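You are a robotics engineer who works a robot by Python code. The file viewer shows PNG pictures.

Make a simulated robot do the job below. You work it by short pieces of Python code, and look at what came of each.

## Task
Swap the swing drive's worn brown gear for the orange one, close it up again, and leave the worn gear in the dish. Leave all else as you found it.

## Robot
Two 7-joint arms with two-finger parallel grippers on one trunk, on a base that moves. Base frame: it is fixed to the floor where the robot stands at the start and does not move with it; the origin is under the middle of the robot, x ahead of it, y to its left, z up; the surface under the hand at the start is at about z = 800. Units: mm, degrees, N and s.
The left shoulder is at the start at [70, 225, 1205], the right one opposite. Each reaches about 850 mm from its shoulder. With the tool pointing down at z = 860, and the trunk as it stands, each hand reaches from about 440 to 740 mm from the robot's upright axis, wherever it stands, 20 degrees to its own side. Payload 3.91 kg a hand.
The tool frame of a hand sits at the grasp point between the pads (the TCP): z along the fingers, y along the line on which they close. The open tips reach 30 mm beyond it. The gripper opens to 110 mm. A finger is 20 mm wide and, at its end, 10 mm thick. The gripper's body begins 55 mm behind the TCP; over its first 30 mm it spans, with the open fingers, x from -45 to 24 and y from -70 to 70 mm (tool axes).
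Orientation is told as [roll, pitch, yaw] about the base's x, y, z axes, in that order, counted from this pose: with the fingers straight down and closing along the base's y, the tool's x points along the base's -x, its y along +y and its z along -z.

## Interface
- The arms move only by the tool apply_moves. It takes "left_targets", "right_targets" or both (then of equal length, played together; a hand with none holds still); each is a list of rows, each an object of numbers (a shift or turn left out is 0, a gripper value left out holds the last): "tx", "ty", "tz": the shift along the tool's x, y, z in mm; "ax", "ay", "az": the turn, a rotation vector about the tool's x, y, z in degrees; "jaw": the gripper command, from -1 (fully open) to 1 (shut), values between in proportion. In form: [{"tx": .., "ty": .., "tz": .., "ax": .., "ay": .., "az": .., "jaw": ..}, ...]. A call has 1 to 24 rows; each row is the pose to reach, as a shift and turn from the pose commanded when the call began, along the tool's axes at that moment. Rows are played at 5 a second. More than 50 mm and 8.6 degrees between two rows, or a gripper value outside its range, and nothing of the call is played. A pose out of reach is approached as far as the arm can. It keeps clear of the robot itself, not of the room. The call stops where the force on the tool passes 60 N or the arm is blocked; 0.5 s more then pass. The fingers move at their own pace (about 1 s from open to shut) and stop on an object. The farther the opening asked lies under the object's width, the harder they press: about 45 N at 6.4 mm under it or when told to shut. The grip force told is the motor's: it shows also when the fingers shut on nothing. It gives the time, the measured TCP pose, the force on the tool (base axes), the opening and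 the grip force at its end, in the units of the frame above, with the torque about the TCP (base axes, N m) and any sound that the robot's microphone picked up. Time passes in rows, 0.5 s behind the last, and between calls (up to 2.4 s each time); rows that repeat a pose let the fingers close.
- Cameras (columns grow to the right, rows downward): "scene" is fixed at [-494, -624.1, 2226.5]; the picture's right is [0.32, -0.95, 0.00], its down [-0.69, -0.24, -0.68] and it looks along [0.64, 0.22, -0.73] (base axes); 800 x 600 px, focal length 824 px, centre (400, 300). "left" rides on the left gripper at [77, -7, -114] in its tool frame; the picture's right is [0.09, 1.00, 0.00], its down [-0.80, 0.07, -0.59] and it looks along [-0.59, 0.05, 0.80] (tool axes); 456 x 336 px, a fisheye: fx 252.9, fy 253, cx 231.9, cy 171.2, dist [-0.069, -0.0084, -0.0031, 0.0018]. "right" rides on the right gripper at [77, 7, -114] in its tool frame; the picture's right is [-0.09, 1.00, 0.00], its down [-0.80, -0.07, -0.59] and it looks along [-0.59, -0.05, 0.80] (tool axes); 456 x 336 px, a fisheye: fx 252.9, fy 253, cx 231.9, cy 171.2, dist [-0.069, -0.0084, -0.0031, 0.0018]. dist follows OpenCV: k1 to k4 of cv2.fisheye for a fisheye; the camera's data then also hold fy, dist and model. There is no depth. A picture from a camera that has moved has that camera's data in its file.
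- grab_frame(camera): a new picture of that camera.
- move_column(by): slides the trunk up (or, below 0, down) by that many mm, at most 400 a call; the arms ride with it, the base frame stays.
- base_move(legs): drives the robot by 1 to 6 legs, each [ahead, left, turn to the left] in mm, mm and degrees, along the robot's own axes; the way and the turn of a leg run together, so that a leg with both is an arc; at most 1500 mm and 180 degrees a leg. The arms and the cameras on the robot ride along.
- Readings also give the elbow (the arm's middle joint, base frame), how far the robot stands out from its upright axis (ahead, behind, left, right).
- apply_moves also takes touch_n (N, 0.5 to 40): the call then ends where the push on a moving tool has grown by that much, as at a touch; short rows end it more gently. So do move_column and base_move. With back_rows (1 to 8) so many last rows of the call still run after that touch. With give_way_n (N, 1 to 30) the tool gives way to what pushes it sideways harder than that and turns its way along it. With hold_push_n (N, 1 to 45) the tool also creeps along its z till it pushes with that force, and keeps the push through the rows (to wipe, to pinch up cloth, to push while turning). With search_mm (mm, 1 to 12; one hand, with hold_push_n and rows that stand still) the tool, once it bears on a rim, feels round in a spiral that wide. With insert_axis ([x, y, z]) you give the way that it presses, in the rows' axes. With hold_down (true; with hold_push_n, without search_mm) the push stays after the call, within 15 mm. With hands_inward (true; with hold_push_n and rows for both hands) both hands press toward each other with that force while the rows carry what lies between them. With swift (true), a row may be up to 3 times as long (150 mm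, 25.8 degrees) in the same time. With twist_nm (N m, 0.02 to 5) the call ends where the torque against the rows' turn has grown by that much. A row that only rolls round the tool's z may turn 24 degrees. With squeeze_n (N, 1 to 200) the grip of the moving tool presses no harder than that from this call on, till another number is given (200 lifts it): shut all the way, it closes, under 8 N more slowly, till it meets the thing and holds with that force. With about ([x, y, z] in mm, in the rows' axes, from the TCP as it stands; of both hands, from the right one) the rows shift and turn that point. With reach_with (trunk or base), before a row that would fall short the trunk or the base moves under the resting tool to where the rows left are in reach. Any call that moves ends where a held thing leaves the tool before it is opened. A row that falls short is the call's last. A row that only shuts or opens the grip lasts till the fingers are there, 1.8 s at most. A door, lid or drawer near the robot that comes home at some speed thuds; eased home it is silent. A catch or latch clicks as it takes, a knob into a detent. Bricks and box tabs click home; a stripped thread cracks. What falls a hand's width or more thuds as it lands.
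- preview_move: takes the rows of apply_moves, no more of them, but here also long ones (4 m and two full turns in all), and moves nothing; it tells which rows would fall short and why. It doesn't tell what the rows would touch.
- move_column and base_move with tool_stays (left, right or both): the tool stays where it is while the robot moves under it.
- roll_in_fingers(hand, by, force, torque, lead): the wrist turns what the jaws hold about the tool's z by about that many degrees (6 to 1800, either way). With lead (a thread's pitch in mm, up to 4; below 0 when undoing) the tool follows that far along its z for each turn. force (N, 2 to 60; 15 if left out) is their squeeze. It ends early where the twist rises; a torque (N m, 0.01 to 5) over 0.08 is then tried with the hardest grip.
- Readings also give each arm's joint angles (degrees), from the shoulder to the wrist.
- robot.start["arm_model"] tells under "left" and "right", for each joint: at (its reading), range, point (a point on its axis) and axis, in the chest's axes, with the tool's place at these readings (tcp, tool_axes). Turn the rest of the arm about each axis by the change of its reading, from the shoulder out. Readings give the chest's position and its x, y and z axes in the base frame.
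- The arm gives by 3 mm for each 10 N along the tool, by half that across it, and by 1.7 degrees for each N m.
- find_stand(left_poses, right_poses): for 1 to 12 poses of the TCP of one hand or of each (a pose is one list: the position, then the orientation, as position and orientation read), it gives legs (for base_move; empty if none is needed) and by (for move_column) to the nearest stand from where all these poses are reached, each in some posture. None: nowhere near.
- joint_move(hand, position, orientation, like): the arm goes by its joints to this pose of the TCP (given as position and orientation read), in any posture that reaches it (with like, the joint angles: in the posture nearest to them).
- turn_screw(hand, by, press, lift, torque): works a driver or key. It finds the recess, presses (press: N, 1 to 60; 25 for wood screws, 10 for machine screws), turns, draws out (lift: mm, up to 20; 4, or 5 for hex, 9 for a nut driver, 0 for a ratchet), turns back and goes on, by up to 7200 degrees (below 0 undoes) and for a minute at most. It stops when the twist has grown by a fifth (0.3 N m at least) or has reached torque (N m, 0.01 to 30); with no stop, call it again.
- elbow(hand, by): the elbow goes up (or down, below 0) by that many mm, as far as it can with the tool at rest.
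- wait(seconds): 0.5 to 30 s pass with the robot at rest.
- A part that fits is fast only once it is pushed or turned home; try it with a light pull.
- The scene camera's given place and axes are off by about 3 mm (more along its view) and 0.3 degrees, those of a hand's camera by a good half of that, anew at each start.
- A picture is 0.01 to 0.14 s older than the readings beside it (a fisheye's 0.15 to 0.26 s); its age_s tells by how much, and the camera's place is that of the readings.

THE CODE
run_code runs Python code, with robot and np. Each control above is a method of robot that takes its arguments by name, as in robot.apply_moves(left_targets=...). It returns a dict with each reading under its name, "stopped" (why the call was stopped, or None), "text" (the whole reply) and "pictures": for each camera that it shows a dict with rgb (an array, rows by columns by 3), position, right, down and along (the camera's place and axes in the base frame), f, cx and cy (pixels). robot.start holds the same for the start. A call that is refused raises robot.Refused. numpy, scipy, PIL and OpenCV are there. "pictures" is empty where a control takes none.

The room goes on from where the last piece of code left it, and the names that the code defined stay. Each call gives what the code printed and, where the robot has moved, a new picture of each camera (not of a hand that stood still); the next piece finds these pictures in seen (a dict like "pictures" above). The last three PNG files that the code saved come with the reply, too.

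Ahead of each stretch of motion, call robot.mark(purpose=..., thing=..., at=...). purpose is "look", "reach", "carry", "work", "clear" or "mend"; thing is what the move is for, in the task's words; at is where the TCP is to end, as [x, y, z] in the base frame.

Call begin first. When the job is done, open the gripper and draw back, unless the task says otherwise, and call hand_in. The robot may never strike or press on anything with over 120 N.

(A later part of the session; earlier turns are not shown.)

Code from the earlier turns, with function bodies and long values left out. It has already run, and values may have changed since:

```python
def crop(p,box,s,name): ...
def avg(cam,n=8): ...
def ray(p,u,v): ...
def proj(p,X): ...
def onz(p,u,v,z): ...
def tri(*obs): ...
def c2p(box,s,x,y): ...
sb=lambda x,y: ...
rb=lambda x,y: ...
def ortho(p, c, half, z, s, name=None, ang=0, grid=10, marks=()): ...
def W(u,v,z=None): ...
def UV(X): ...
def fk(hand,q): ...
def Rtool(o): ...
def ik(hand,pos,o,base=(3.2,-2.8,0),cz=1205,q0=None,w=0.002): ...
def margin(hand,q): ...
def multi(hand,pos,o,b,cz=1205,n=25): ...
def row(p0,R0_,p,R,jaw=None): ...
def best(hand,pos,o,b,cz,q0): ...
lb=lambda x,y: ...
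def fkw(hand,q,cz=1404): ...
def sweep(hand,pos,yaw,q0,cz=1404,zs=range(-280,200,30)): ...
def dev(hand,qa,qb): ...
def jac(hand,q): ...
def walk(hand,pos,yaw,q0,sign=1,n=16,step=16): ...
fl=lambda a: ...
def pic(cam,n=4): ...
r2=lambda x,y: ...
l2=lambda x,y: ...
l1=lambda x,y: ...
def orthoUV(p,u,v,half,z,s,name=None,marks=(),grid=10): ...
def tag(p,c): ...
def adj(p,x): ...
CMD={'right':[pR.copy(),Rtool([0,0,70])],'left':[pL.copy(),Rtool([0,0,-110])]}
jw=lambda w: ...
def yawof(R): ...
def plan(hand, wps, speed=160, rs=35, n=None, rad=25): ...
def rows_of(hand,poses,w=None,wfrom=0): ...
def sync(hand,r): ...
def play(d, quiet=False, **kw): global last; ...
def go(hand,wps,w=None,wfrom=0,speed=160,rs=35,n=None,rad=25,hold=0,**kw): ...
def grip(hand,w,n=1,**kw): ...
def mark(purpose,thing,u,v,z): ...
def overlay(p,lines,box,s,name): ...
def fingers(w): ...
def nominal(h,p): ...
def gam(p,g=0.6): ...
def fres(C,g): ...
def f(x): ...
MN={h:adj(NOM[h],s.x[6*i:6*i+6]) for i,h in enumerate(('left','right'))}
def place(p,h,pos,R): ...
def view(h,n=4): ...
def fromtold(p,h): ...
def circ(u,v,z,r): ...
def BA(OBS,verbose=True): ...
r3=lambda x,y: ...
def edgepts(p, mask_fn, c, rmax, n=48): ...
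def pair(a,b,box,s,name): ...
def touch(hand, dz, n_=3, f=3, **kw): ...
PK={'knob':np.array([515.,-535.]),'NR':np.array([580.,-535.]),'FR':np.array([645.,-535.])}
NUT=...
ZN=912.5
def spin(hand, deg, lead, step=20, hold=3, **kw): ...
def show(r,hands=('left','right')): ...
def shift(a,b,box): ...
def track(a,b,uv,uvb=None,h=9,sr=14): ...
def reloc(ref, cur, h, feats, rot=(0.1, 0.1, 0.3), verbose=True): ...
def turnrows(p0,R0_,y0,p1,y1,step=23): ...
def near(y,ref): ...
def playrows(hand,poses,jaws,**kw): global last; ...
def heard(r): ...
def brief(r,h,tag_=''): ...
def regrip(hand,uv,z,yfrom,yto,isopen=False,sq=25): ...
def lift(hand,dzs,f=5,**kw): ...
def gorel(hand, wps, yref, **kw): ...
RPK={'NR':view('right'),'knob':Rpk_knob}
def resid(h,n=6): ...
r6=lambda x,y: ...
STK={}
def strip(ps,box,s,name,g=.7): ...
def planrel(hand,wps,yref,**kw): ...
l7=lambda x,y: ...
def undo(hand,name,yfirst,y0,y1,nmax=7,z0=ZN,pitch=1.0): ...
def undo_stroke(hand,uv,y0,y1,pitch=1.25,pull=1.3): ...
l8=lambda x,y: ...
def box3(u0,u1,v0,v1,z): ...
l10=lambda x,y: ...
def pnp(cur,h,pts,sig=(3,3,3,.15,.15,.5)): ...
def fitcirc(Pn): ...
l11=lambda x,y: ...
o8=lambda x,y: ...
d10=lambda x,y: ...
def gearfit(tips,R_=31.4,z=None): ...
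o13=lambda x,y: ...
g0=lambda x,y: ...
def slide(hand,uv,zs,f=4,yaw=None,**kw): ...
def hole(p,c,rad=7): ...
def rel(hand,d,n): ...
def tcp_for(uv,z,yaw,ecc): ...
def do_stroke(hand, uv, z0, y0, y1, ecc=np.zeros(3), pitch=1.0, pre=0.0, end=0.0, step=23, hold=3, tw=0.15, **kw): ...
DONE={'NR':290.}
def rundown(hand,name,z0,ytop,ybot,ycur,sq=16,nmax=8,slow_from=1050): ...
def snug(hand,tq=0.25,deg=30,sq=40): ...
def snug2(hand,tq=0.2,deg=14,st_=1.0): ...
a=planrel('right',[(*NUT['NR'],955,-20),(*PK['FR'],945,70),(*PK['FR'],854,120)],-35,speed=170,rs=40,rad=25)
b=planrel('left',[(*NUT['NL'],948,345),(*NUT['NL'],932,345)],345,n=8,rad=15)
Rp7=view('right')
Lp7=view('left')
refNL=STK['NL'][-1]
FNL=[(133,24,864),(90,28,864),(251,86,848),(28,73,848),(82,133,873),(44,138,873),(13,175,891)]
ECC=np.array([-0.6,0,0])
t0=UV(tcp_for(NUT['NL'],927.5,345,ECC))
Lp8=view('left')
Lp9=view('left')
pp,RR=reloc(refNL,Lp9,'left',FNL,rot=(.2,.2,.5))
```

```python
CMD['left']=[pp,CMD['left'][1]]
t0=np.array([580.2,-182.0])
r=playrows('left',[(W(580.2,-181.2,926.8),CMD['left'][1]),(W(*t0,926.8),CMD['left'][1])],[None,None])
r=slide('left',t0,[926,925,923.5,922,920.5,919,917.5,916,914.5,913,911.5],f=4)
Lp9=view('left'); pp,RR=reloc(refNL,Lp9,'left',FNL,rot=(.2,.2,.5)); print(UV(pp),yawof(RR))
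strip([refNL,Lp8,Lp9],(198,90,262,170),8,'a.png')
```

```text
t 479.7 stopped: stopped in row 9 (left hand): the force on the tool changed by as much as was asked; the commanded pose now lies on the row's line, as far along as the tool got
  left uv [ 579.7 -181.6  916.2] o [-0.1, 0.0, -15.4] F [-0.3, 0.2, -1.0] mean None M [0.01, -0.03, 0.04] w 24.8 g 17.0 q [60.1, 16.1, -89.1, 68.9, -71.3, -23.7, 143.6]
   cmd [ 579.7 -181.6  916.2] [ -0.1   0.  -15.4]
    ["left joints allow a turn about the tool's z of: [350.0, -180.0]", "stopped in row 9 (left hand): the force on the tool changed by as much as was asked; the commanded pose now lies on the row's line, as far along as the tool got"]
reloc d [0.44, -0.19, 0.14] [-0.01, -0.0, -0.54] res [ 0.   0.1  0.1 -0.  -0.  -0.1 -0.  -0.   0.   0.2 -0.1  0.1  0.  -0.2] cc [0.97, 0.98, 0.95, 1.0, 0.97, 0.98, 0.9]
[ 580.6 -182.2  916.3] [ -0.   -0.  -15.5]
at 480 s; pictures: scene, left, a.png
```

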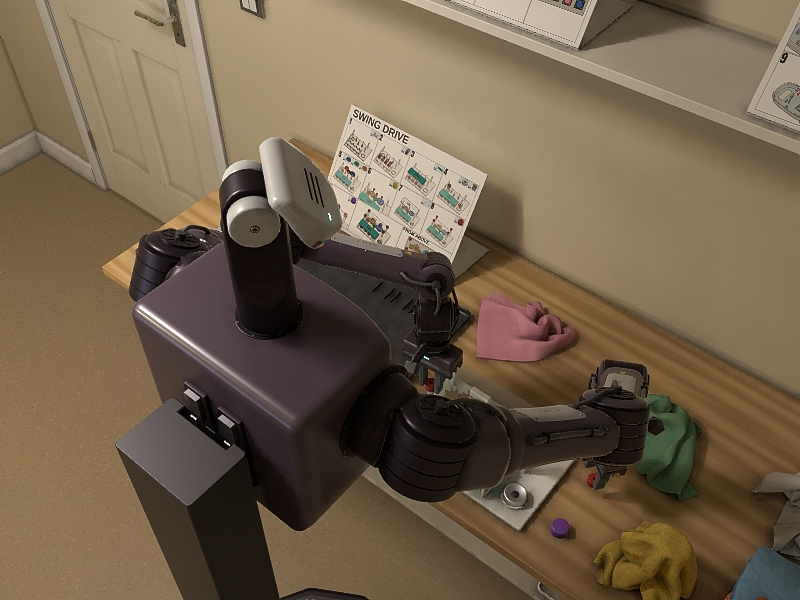

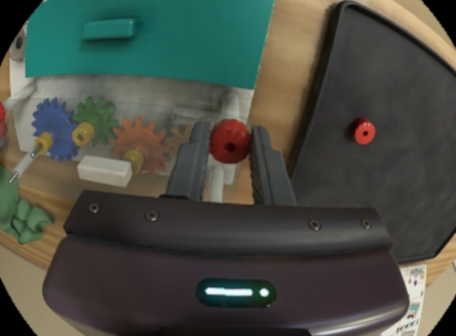

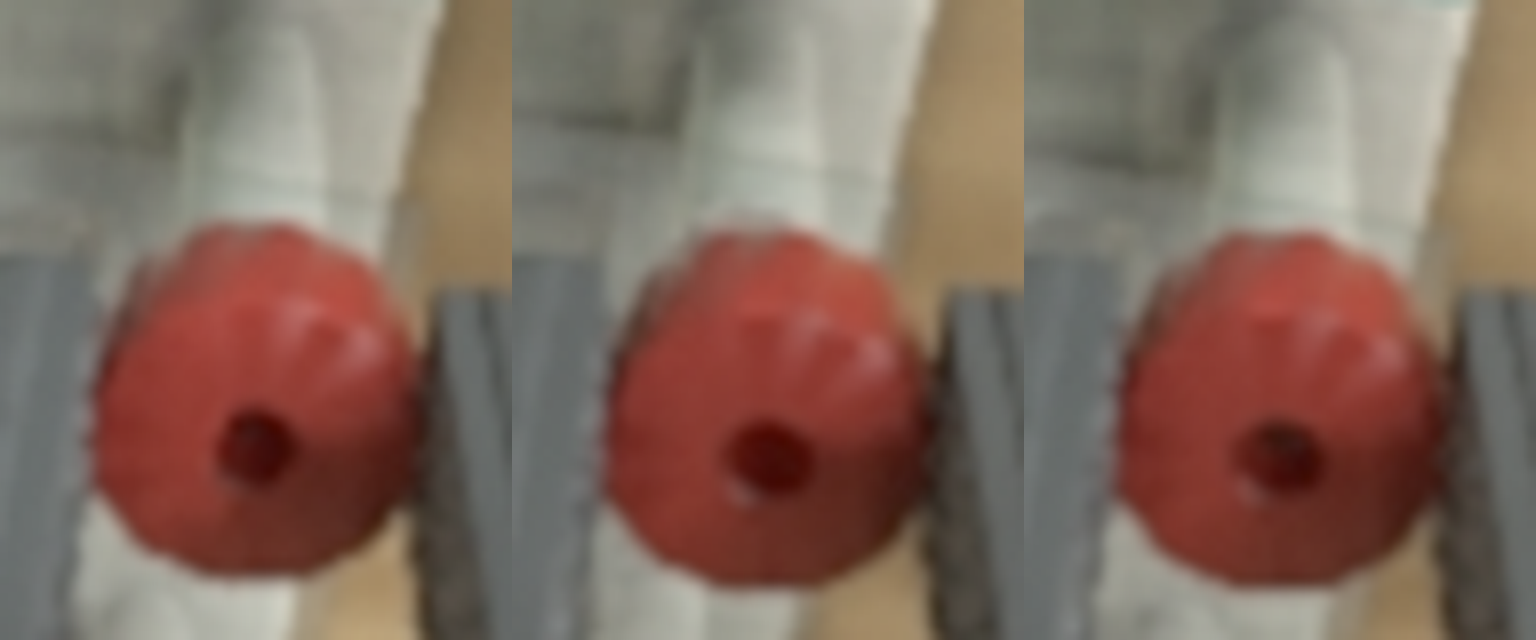

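```python
def screw_on(hand,name,z0,ytop,ybot,ecc):
    mark('work',{'NL':'near left','FL':'far left','FR':'far right','NR':'near right'}[name]+' red nut',*NUT[name],ZN)
    r=do_stroke(hand,NUT[name],z0,ytop,ybot,ecc,pre=1.3,end=1.5); brief(r,hand,'first')
    if r['stopped'] or r[hand+'_mean force'][2]>-1.5: print('not caught?'); return False
    DONE[name]=ytop-ybot
    return rundown(hand,name,z0+0.3,ytop,ybot,ybot)
def do_stroke(hand,uv,z0,y0,y1,ecc=np.zeros(3),pitch=1.0,pre=0.0,end=0.0,step=23,hold=3,tw=0.15,**kw):
    n=min(int(np.ceil(abs(y1-y0)/step))+1,24-hold-(1 if pre else 0)); s=np.r_[0.5,np.arange(1.5,n-1,1.),n-1]/(n-1); ps=[]
    if pre: ps.append((tcp_for(uv,z0-pre,y0,ecc),Rtool([0,0,y0])))
    for t in s:
        y=y0+(y1-y0)*t; ps.append((tcp_for(uv,z0-pre-pitch*(y0-y)/360,y,ecc),Rtool([0,0,y])))
    e=(tcp_for(uv,z0+end-pitch*(y0-y1)/360,y1,ecc),Rtool([0,0,y1])); ps+=[e]*hold
    r=playrows(hand,ps,[None]*len(ps),**({'twist_nm':tw} if tw else {}),**kw)
    if r['stopped']:
        y=near(r[hand+'_orientation'][2],(y0+y1)/2); CMD[hand]=[tcp_for(uv,z0-pre-pitch*(y0-y)/360,y,ecc),Rtool([0,0,y])]
    return r
NUT['NL']=np.array([580.7,-181.95])
ok=screw_on('left','NL',916.2,345,35,np.array([-0.5,0,0])); print(ok)
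if ok: strip(STK['NLon'],(205,110,255,170),6,'a.png')
```

```text
first t 483.6 [ 578.8 -182.4  915.2] yaw 34.4 F [2.76, -0.77, -1.93] Mz 0.01 w 24.8 g 16.8 J7 -142.4 []
NL 620 t 493.2 [ 579.6 -181.7  915.2] yaw 34.4 F [2.33, -4.71, -0.46] Mz 0.0 w 24.8 g 12.9 J7 -142.9 []
NL 930 t 502.8 [ 579.8 -180.3  915.1] yaw 34.4 F [2.73, -2.83, -0.18] Mz -0.01 w 23.7 g 12.4 J7 -143.1 []
NL 1240 t 511.8 [ 580.6 -182.4  914.6] yaw 34.4 F [0.27, -2.43, 1.73] Mz -0.04 w 23.8 g 13.5 J7 -143.2 []
NL 1442 t 520.6 [ 579.7 -181.6  913.3] yaw 142.5 F [0.1, -1.1, -0.2] Mz 0.02 w 23.7 g 11.6 J7 -51.9 ['stopped in row 15 (left hand): the torque grew by the amount asked; the commanded pose is now the measured one']
True
at 521 s; pictures: scene, left, a.png
```

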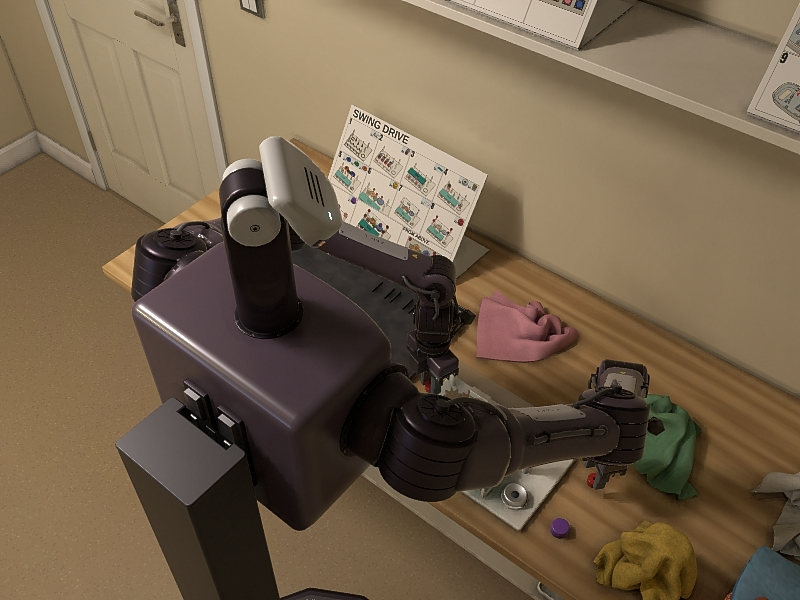

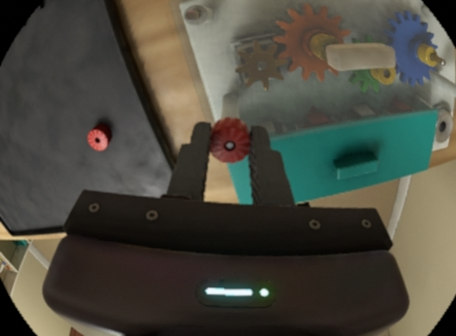

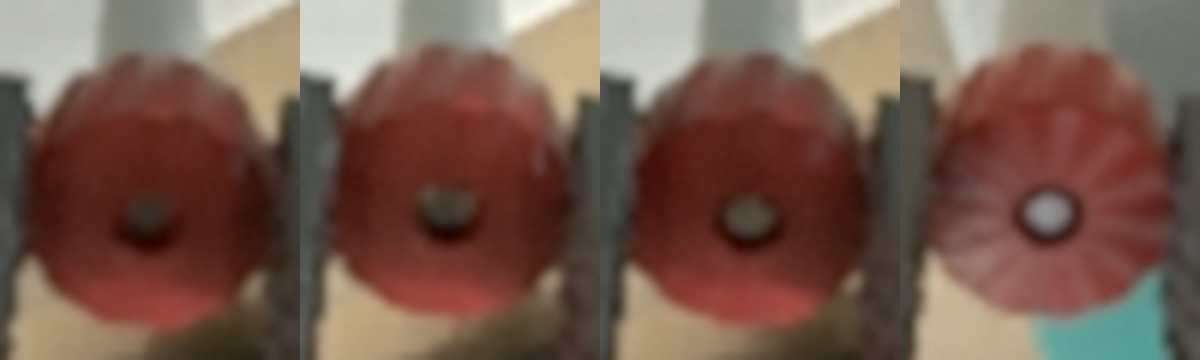

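```python
r=snug('left',tq=0.3,deg=36)
STK['NLon'].append(view('left'))
# right hand: where is its nut?
c=hole(Rp7,(231.5,122),6.5); print(c,[onz(MN['right'],*c,z) for z in (41,43)])
pp,RR=reloc(RPK['FR'],Rp7,'right',[(231.7,144.1,812.5),(150,158,812),(408,178,820),(385,45,830),(140,24,805)],rot=(.2,.2,.5)); print(UV(pp),yawof(RR),UV(RPK['FR']['tp']))
pair(gam(RPK['FR'],.8),gam(Rp7,.8),(0,0,456,220),1.6,'a.png')
```

```text
snug from 142.5 t 524.1 [ 579.9 -181.5  913.3] yaw 132.3 F [-0.8, 2.7, 0.0] Mz -0.15 w 22.8 g 38.1 J7 -61.1 ['stopped in row 7 (left hand): the torque grew by the amount asked; the commanded pose is now the measured one']
   M [-0.29, 0.14, -0.15]
[231.1 121.8] [array([ 2.7, -0.4, 41. ]), array([ 1.7, -0.5, 43. ])]
reloc d [-1.04, 1.55, -1.43] [0.15, 1.33, 0.23] res [-0.1  3.3  0.  -0.1  0.7 -0.  -1.1  0.   0.1 -0.3] cc [0.96, 0.99, 0.98, 0.99, 0.99]
[ 644.  -533.4  852.6] [  1.1  -0.8 120.2] [ 645.  -535.   831.4]
at 524 s; pictures: scene, left, a.png
```

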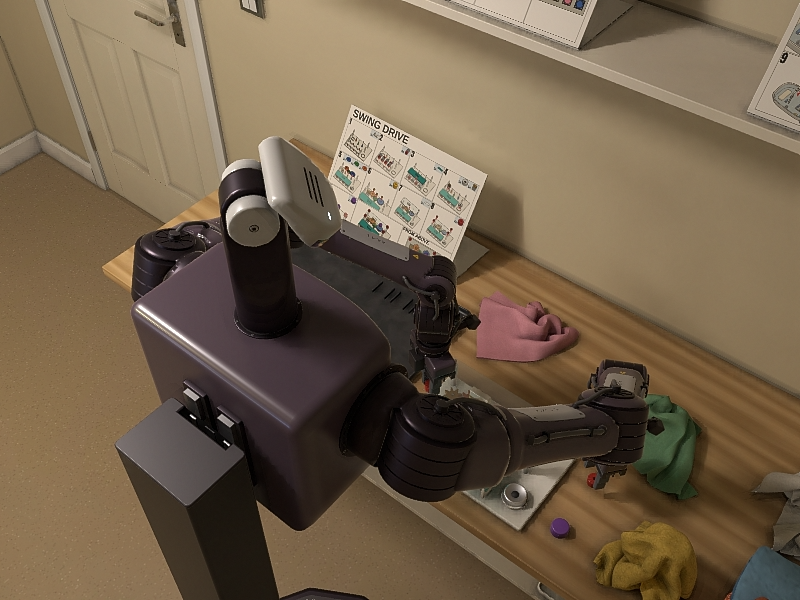

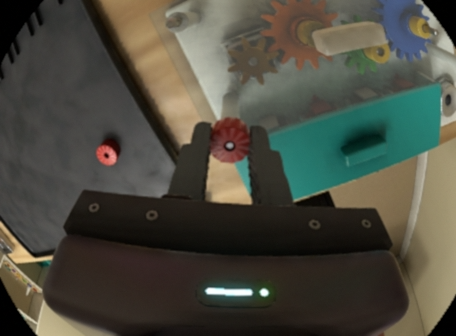

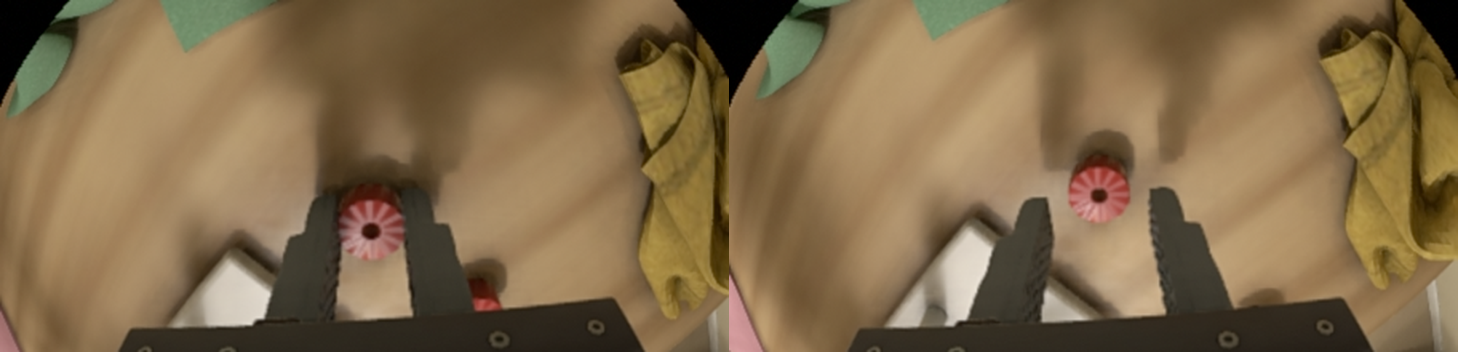

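```python
r=snug2('left',0.45,deg=20)
STK['NLon'].append(view('left')); strip(STK['NLon'][-3:],(205,110,255,170),8,'a.png')
```

```text
snug from 132.3 t 528.0 [ 579.9 -181.6  913.3] yaw 125.0 F [1.9, 1.9, -0.4] Mz -0.08 w 22.8 g 37.9 J7 -67.3 ['stopped in row 9 (left hand): the torque grew by the amount asked; the commanded pose is now the measured one']
   M [-0.22, 0.26, -0.08]
at 528 s; pictures: scene, left, a.png
```

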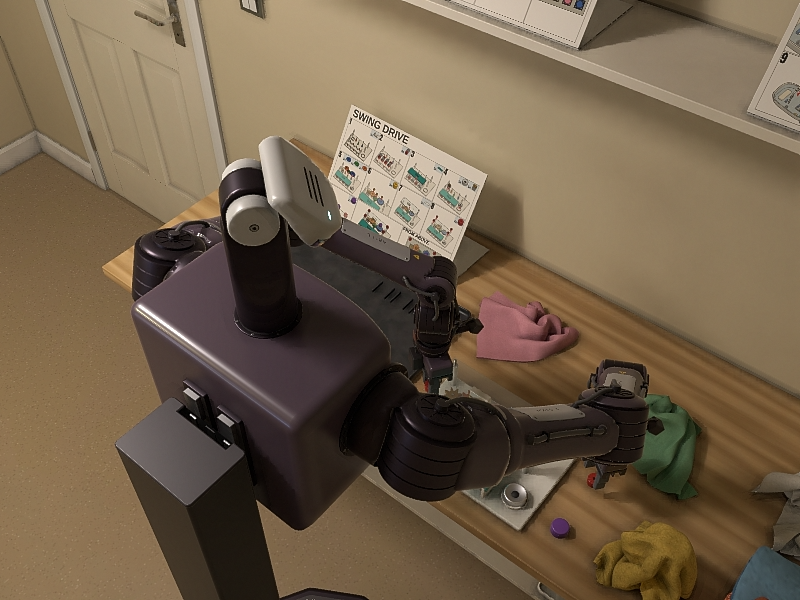

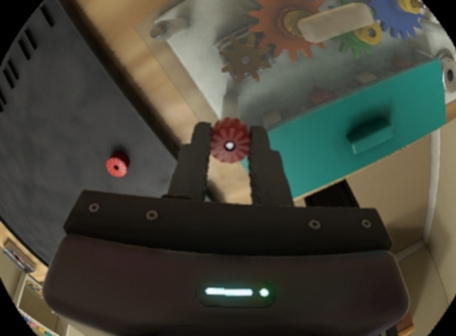

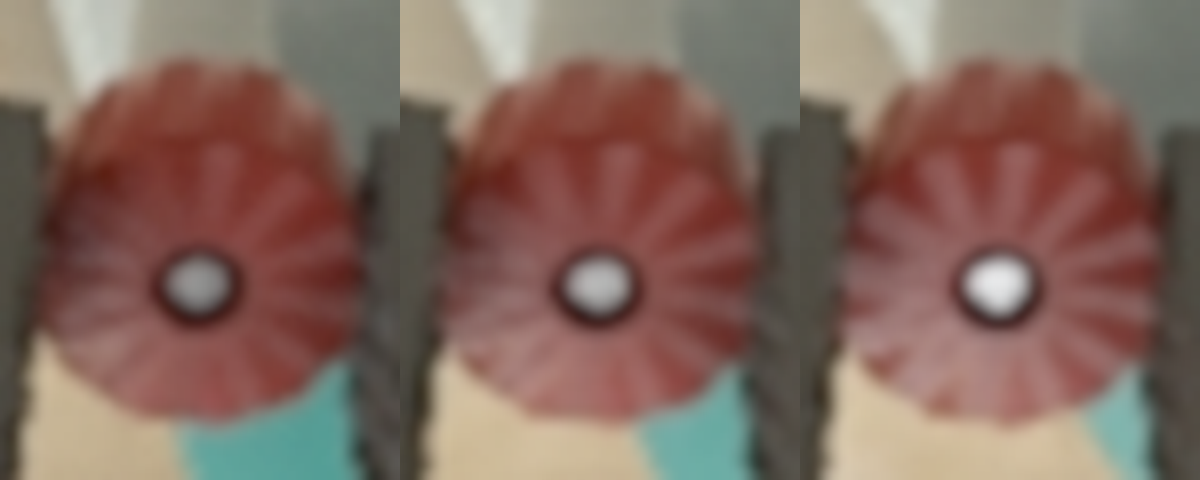

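```python
mark('clear','near left red nut',*NUT['NL'],955)
r=grip('left',38,quiet=True)
mark('reach','far left red nut',*PK['FL'],837)
b=planrel('left',[(*NUT['NL'],952,135),(*PK['FL'],940,190),(*PK['FL'],858,205)],125,speed=170,rs=40,rad=25)
a=rel('right',[2.8,-0.2,22.3],5)
r=play({'left':(b,None,0),'right':([tuple(CMD['right'])]*(len(b)-5)+a,None,0)})
r=grip('right',0,n=2,squeeze_n=20)
Rp8=view('right'); Lp10=view('left')
print(hole(Rp8,(232,143),7.5),hole(RPK['FR'],(232,143),7.5),shift(RPK['FR'],Rp8,(214,120,250,160)))
c=hole(Lp10,(230,127),6.5); print(c,[onz(MN['left'],*c,z) for z in (40,42,44)])
crop(gam(Lp10,.8),(150,60,310,200),5,'a.png')
```

```text
t 532.9 stopped: None
  left uv [579.2 -33.4 858.2] o [-0.4, -0.1, -155.2] F [-0.7, 0.3, 0.4] mean None M [0.01, 0.0, 0.0] w 38.2 g 0.0 q [56.9, 32.9, -94.4, 69.2, -58.6, -17.7, -12.3]
  right uv [ 644.9 -534.8  832.4] o [0.4, -0.3, 120.3] F [-0.7, -0.4, -0.5] mean None M [0.03, 0.02, 0.01] w 37.9 g 0.0 q [62.8, 24.4, -112.1, 38.9, -49.7, 7.7, -28.2]
   cmd [580. -35. 858.] [   0.    0. -155.]
   cmd [ 647.3 -536.6  831.7] [  0.   0. 120.]
    ["left joints allow a turn about the tool's z of: [190.0, -350.0]", "right joints allow a turn about the tool's z of: [360.0, -170.0]"]
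t 534.5 stopped: None
  right uv [ 644.8 -536.4  832.2] o [0.5, -0.6, 120.1] F [0.3, 0.1, 0.0] mean [0.11, 0.0, -0.11] M [0.01, 0.01, 0.0] w 23.5 g 17.2 q [62.8, 24.0, -112.2, 38.1, -50.0, 8.2, -28.5]
   cmd [ 647.3 -536.6  831.7] [  0.   0. 120.]
    ["right joints allow a turn about the tool's z of: [360.0, -170.0]"]
[231.7 142.9] [231.7 144.1] [0.08, -1.2, 0.99]
[237.2 129.1] [array([ 0.8,  5. , 40. ]), array([-0.2,  5.2, 42. ]), array([-1.2,  5.3, 44. ])]
at 535 s; pictures: scene, right, left, a.png
```

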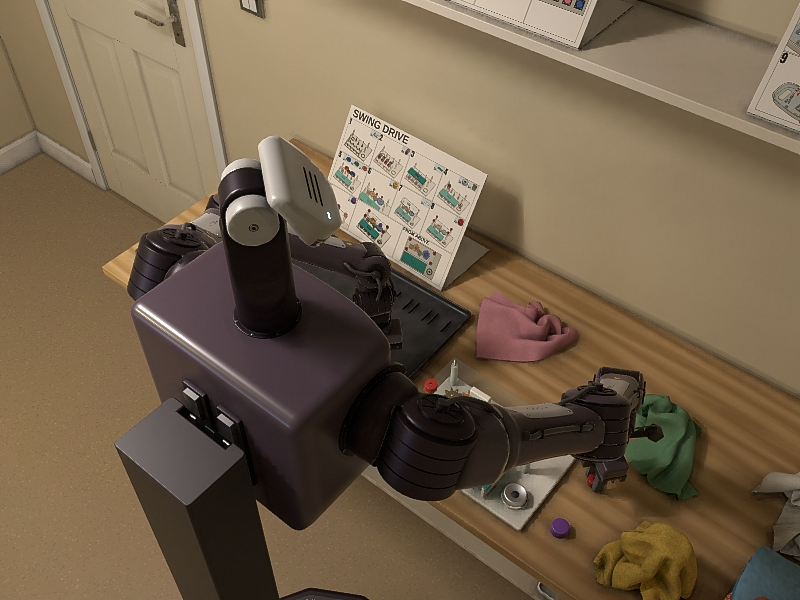

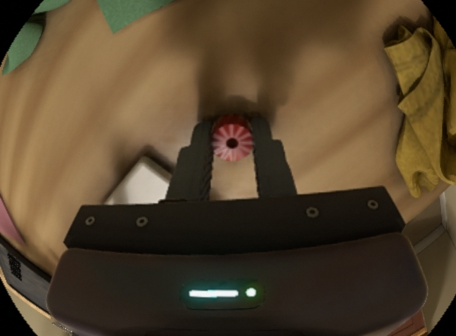

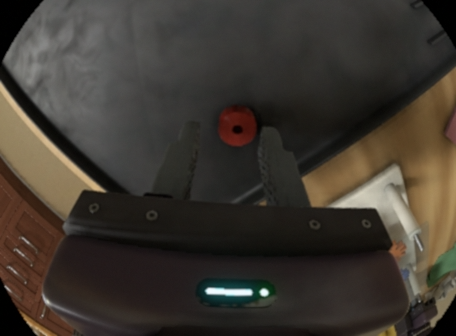

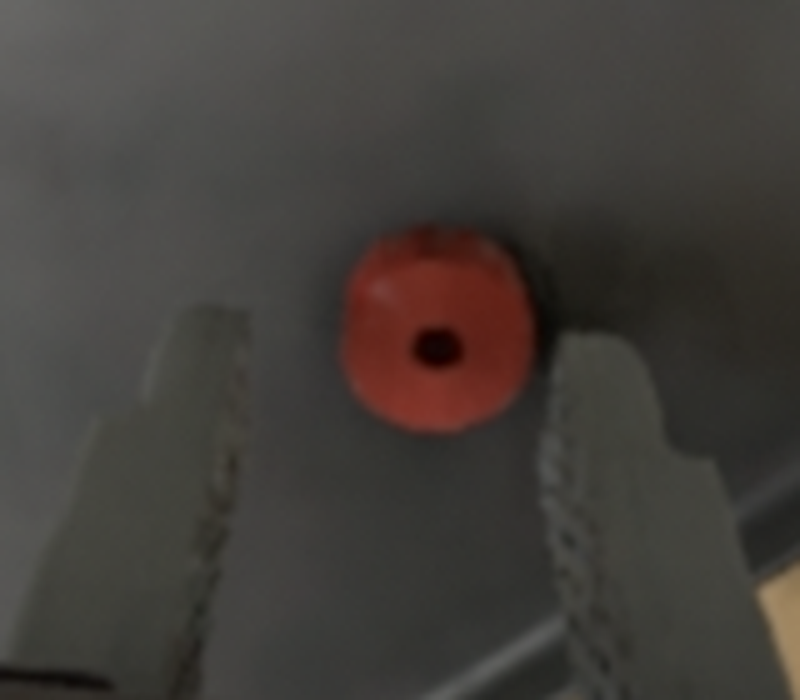

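```python
CMD['right']=[W(645.2,-536.0,832.0),Rtool([0.25,-0.25,120.1])]
mark('carry','far right red nut',*NUT['FR'],ZN+4)
c=UV(CMD['right'][0])
a=planrel('right',[(c[0],c[1],950,165),(*NUT['FR'],955,250),(*NUT['FR'],933,265)],120,speed=170,rs=40,rad=25)
p0,R=CMD['left']; b=[(p0+R@np.array([0.9*min(1,t*2),5.2*min(1,t*2),21.3*(1-np.cos(np.pi*t))/2]),R) for t in np.arange(1,7)/6]
r=play({'right':(a,None,0),'left':(b,None,0)})
r=grip('left',0,n=2,squeeze_n=20)
Rp9=view('right'); Lp11=view('left'); refFR=STK['FR'][-1]
print('left in hand',shift(RPK['FL'],Lp11,(212,122,248,162)),hole(Lp11,(229.5,145),7.5))
print(UV(refFR['tp']),'right in hand',shift(refFR,Rp9,(214,120,250,160)))
pair(gam(refFR,.8),gam(Rp9,.8),(30,0,300,200),2.6,'a.png')
```

```text
t 540.3 stopped: None
  right uv [ 659.9 -418.9  934.7] o [-0.1, 0.0, -94.8] F [0.7, 0.3, -0.1] mean None M [0.0, 0.0, 0.0] w 23.5 g 17.0 q [84.3, 19.6, -128.2, 64.3, -50.9, 11.0, -145.2]
  left uv [583.2 -38.4 835.9] o [-0.4, -0.1, -155.2] F [0.7, -0.1, -0.3] mean None M [0.03, -0.01, 0.02] w 38.2 g 0.1 q [56.3, 29.5, -96.7, 63.8, -55.7, -15.8, -13.5]
   cmd [ 660.7 -421.4  933. ] [  0.   0. -95.]
   cmd [584.3 -38.  836.7] [   0.    0. -155.]
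    ["left joints allow a turn about the tool's z of: [190.0, -340.0]", "right joints allow a turn about the tool's z of: [360.0, -40.0]"]
t 542.0 stopped: None
  left uv [583.5 -37.9 835.9] o [-0.4, 0.1, -154.8] F [0.1, 0.2, -0.1] mean [0.08, 0.1, 0.02] M [0.01, -0.02, 0.0] w 23.5 g 17.1 q [56.3, 29.5, -96.7, 63.8, -55.7, -16.0, -13.2]
   cmd [584.3 -38.  836.7] [   0.    0. -155.]
    ["left joints allow a turn about the tool's z of: [190.0, -340.0]"]
left in hand [-0.29, 0.31, 0.93] [229.5 144.9]
[ 660.7 -421.4  917.8] right in hand [0.18, -1.24, 0.99]
at 542 s; pictures: scene, right, left, a.png
```

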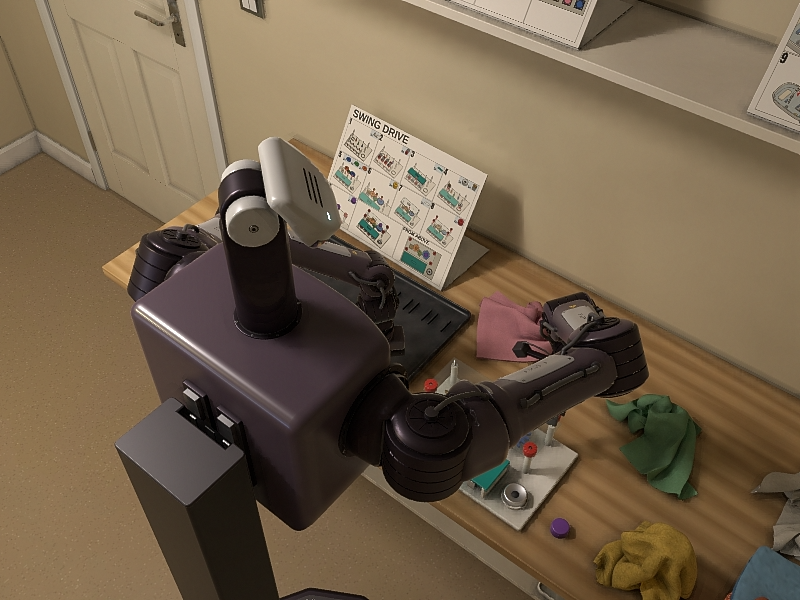

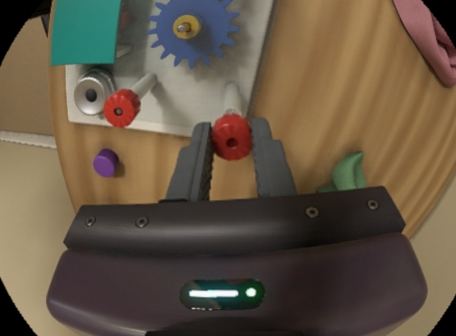

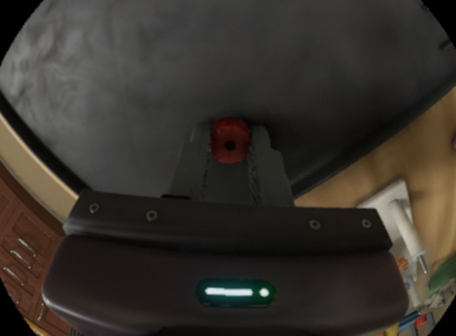

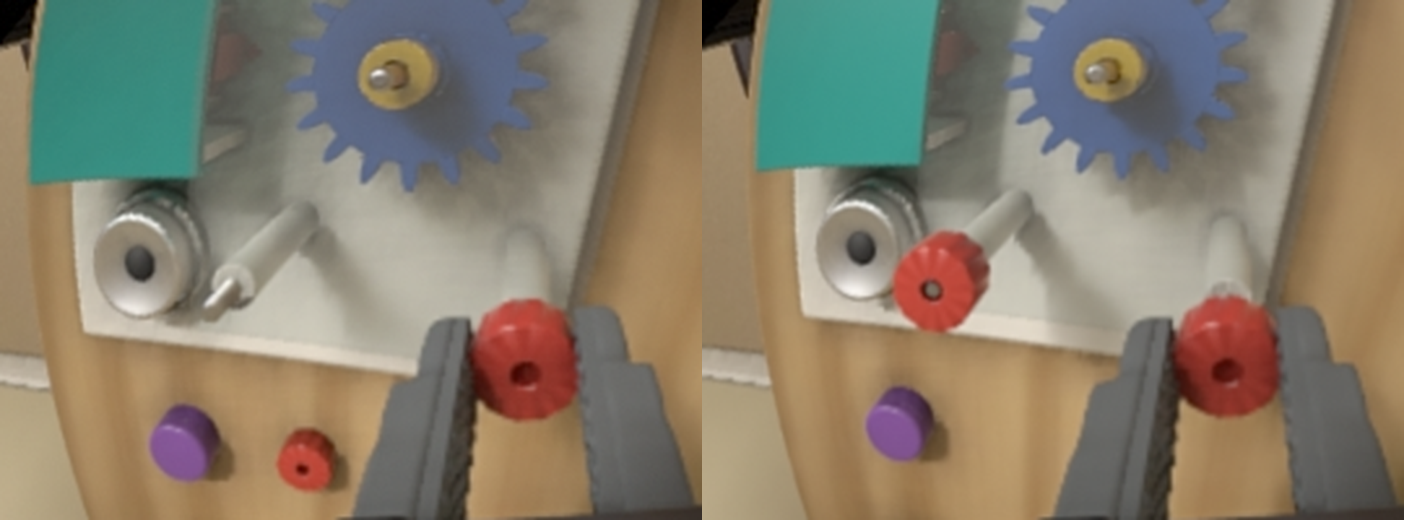

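```python
FFR=[(83.5,101.5,826),(182,28,875),(105,68,848),(44,69,848),(63,127,812),(187,70,849),(237,31,849),(148,82,812)]
pp,RR=reloc(refFR,Rp9,'right',FFR,rot=(.2,.2,.5)); print(UV(pp),yawof(RR))
CMD['right']=[pp,CMD['right'][1]]
NUT['FR']=np.array([660.7,-421.5]); ECC=np.array([0.3,0,0])
t0=UV(tcp_for(NUT['FR'],928,265,ECC)); print(t0)
r=gorel('right',[(*t0,265)],265,speed=25,n=3)
Rp10=view('right'); pp,RR=reloc(refFR,Rp10,'right',FFR,rot=(.2,.2,.5)); print(UV(pp),yawof(RR))
CMD['right']=[pp,CMD['right'][1]]
r=slide('right',t0[:2],[927.3,926.3,925,923.5,922,920.5,919,917.5,916,914.5,913,911.5],f=4)
Rp11=view('right'); pp,RR=reloc(refFR,Rp11,'right',FFR,rot=(.2,.2,.5)); print(UV(pp),yawof(RR))
strip([refFR,Rp10,Rp11],(200,85,264,165),8,'a.png')
```

```text
reloc d [0.02, 0.08, 0.85] [-0.01, 0.07, 0.04] res [ 0.1  0.3  0.1 -0.  -0.3 -0.1  0.2  0.1  0.   0.1 -0.7 -0.8  0.3  1.1 -0.1 -0.3] cc [0.99, 0.86, 0.98, 0.98, 0.99, 0.97, 0.94, 0.96]
[ 660.7 -421.3  933.9] [ -0.1  -0.  -95. ]
[ 660.8 -421.8  928. ]
t 543.1 stopped: None
  right uv [ 660.2 -420.   928.6] o [-0.1, 0.0, -94.9] F [0.4, -0.4, 0.5] mean None M [-0.01, -0.01, 0.0] w 23.5 g 17.3 q [83.6, 19.2, -128.4, 63.2, -50.5, 11.1, -145.4]
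   cmd [ 660.8 -421.8  928. ] [  0.   0. -95.]
    ["right joints allow a turn about the tool's z of: [360.0, -40.0]"]
reloc d [0.61, -0.76, 0.28] [0.0, 0.05, -0.06] res [ 0.1  0.2  0.   0.  -0.1 -0.1  0.   0.1 -0.1  0.1 -0.8 -0.8  0.1  0.8  0.1 -0.2] cc [1.0, 0.93, 0.98, 0.98, 1.0, 0.98, 0.96, 0.97]
[ 661.4 -422.5  928.3] [ -0.1  -0.  -95.1]
t 544.4 stopped: stopped in row 4 (right hand): the force on the tool changed by as much as was asked; the commanded pose now lies on the row's line, as far along as the tool got
  right uv [ 657.3 -418.9  926.6] o [-0.1, -0.1, -94.9] F [-0.1, -0.1, 0.3] mean None M [-0.02, 0.01, 0.03] w 23.5 g 16.0 q [83.3, 19.1, -128.4, 63.1, -50.3, 10.9, -145.3]
   cmd [ 657.3 -418.9  926.6] [ -0.1  -0.1 -94.9]
    ["right joints allow a turn about the tool's z of: [360.0, -40.0]", "stopped in row 4 (right hand): the force on the tool changed by as much as was asked; the commanded pose now lies on the row's line, as far along as the tool got"]
reloc d [0.37, 1.11, -0.52] [0.02, 0.04, -0.01] res [ 0.2  0.1  0.1 -0.  -0.1 -0.   0.1  0.1 -0.   0.  -0.8 -0.6  0.2  1.1 -0.  -0.2] cc [1.0, 0.92, 0.98, 0.98, 1.0, 0.98, 0.96, 0.97]
[ 661.2 -420.7  926.1] [ -0.   0. -95.]
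at 544 s; pictures: scene, right, a.png
```

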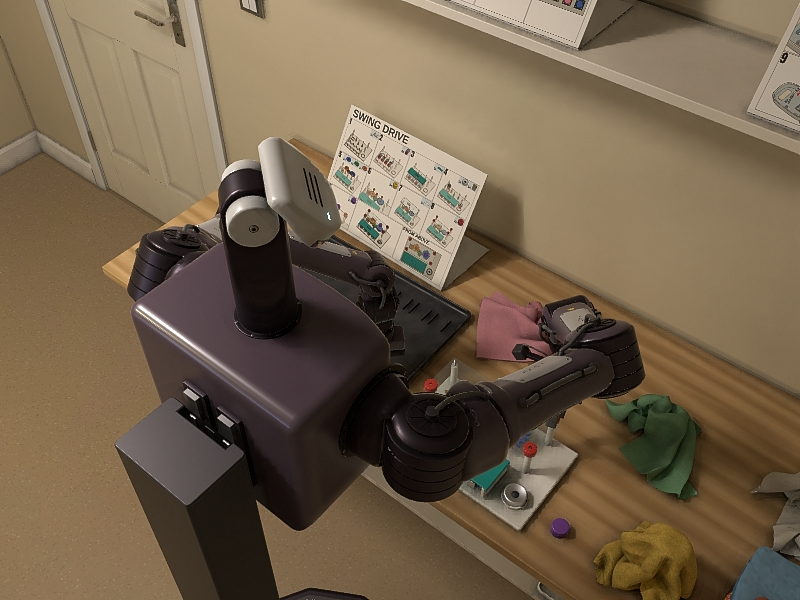

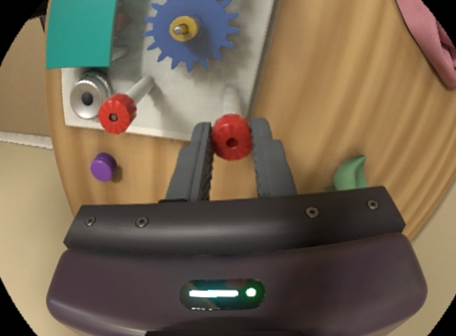

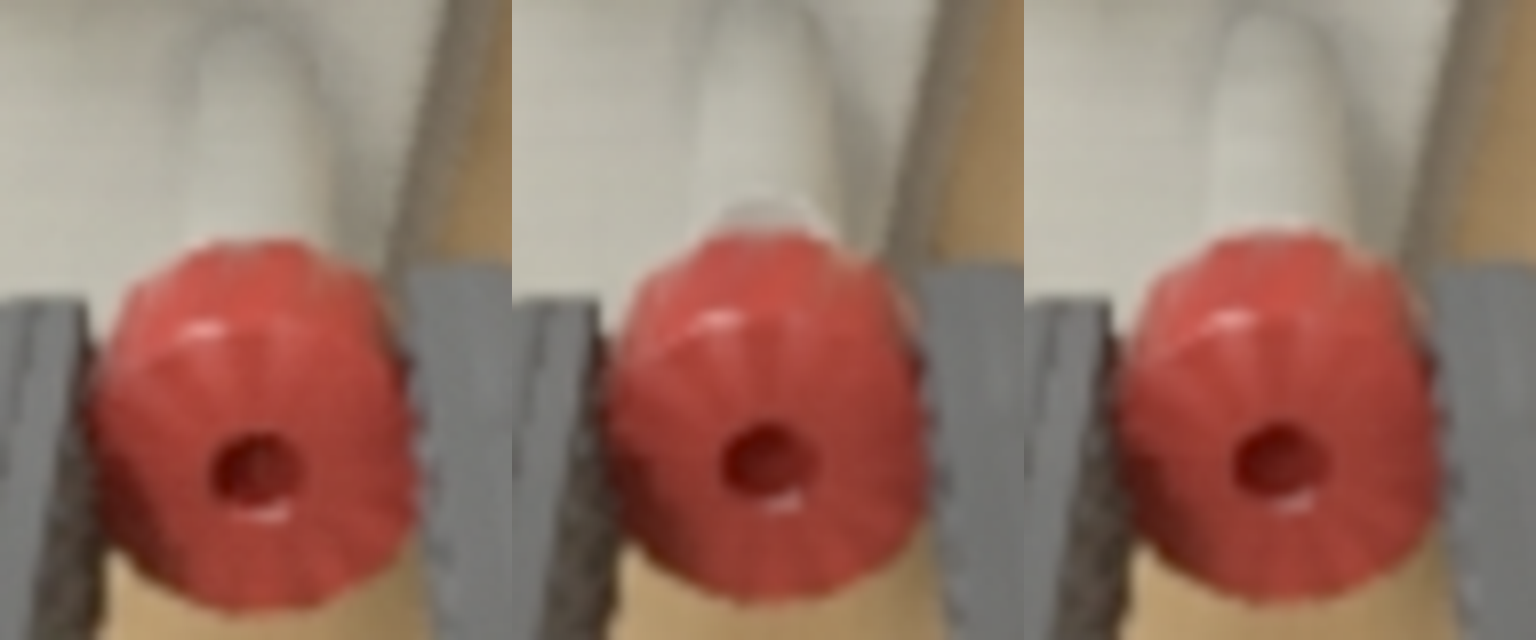

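```python
CMD['right']=[pp,CMD['right'][1]]; R_=CMD['right'][1]
t0=np.array([660.9,-421.9])
ps=[(W(661.1,-421.2,926.0),R_),(W(661.0,-421.6,925.7),R_)]+[(W(*t0,z),R_) for z in [925.3,924.5,923.5,922,920.5,919,917.5,916,914.5,913,911.5]]
r=play({'right':(ps,None,0)},touch_n=4.5)
if r['stopped']: CMD['right']=[W(*t0,r['right_position'][2]),R_]
Rp11=view('right'); pp,RR=reloc(refFR,Rp11,'right',FFR,rot=(.2,.2,.5)); print(UV(pp),yawof(RR))
strip([refFR,Rp10,Rp11],(200,85,264,165),8,'a.png')
```

```text
t 547.2 stopped: stopped in row 11 (right hand): the force on the tool changed by as much as was asked; the commanded pose now lies on the row's line, as far along as the tool got
  right uv [ 658.5 -421.3  916.8] o [0.0, -0.1, -94.9] F [0.9, 0.4, -0.3] mean None M [-0.06, -0.09, 0.03] w 23.5 g 16.8 q [82.0, 18.5, -128.7, 61.5, -49.4, 10.9, -145.7]
   cmd [ 658.5 -421.3  916.8] [  0.   -0.1 -94.9]
    ["right joints allow a turn about the tool's z of: [360.0, -40.0]", "stopped in row 11 (right hand): the force on the tool changed by as much as was asked; the commanded pose now lies on the row's line, as far along as the tool got"]
reloc d [0.06, -0.33, -0.96] [-0.02, -0.0, 0.03] res [ 0.1  0.   0.1 -0.  -0.1 -0.1 -0.1  0.   0.1  0.1 -0.9 -0.8  0.1  0.9  0.  -0. ] cc [1.0, 0.93, 0.99, 0.98, 1.0, 0.98, 0.96, 0.97]
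[ 661.  -422.2  915.8] [  0.  -0. -95.]
at 547 s; pictures: scene, right, a.png
```

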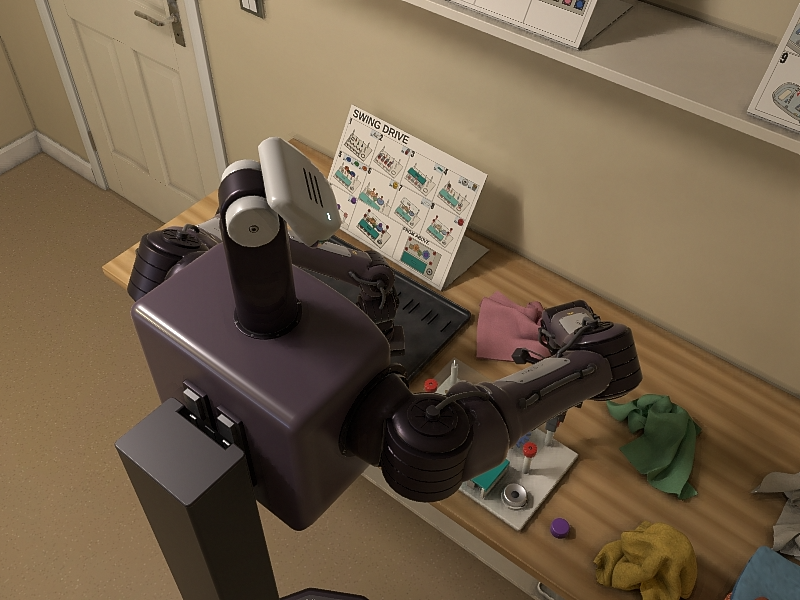

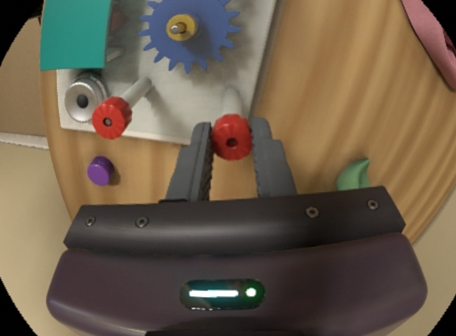

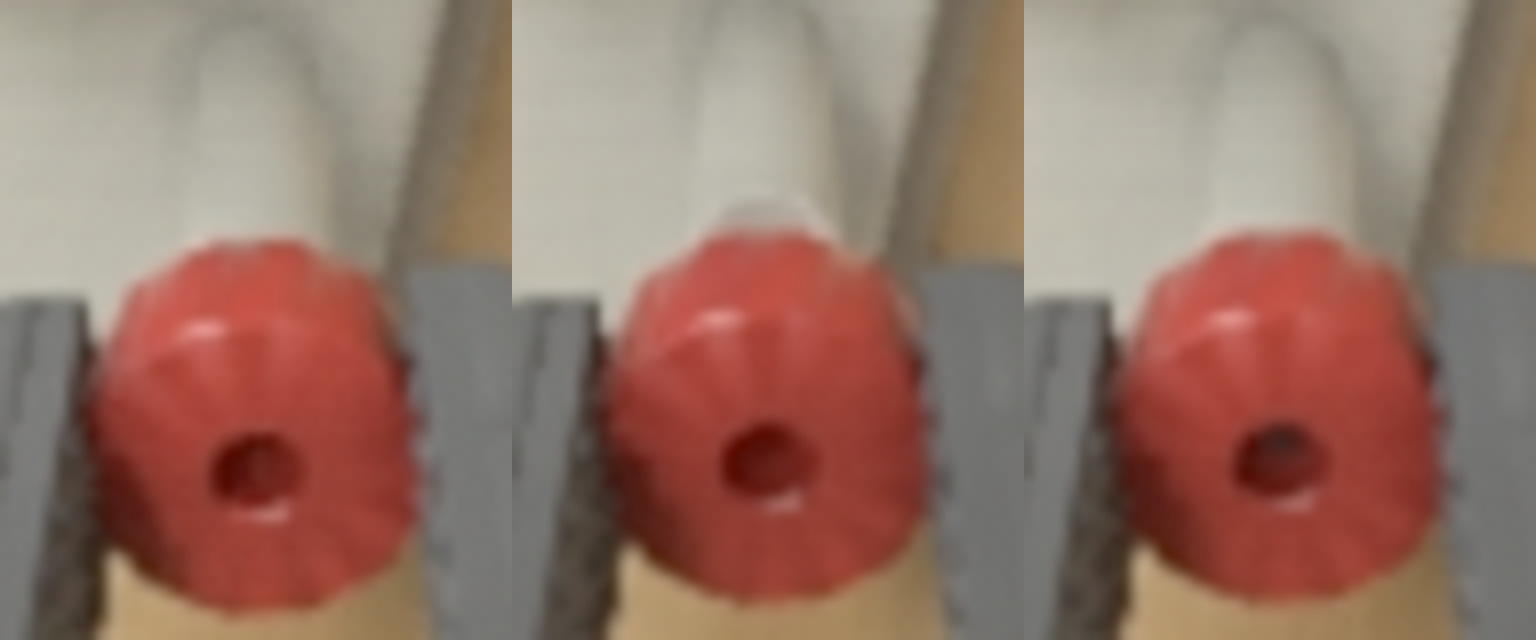

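```python
def snug3(hand,tq=0.3,deg=34,sq=40):
    r=grip(hand,0,n=1,squeeze_n=sq,quiet=True); m0=r[hand+'_moment'][2]; print('Mz at the firm grip',m0)
    return snug2(hand,float(np.clip(tq-m0,0.15,0.5)),deg,st_=1.5)
NUT['FR']=np.array([660.85,-421.65])
ok=screw_on('right','FR',916.8,265,-35,np.array([0.25,0,0])); print(ok)
if ok and DONE['FR']>1380:
    r=snug3('right'); STK['FRon'].append(view('right'))
if 'FRon' in STK: strip(STK['FRon'],(207,108,257,168),6,'a.png')
```

```text
first t 551.1 [ 657.5 -420.9  915.1] yaw -35.2 F [-0.14, 0.41, -1.58] Mz -0.01 w 23.5 g 17.3 J7 116.0 []
FR 600 t 560.2 [ 656.7 -421.2  915.4] yaw -35.0 F [-1.62, 0.35, 0.16] Mz -0.03 w 25.0 g 13.4 J7 115.9 []
FR 900 t 569.7 [ 657.4 -420.4  914.3] yaw -35.0 F [-2.87, 0.7, 3.66] Mz 0.02 w 24.8 g 13.5 J7 114.8 []
FR 1200 t 579.2 [ 658.7 -420.6  913. ] yaw -35.3 F [-2.76, -0.11, 0.73] Mz 0.01 w 23.7 g 12.9 J7 113.9 []
FR 1438 t 588.8 [ 658.5 -420.4  911.9] yaw 26.4 F [0.9, -0.8, -0.7] Mz -0.09 w 24.7 g 11.8 J7 58.4 ['stopped in row 18 (right hand): the torque grew by the amount asked; the commanded pose is now the measured one']
True
Mz at the firm grip -0.06
snug from 26.4 t 593.2 [ 658.2 -420.8  911.8] yaw 16.1 F [2.3, -0.8, -0.5] Mz 0.0 w 23.9 g 37.9 J7 67.6 ['stopped in row 9 (right hand): the torque grew by the amount asked; the commanded pose is now the measured one']
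   M [0.25, -0.1, 0.0]
at 593 s; pictures: scene, right, a.png
```

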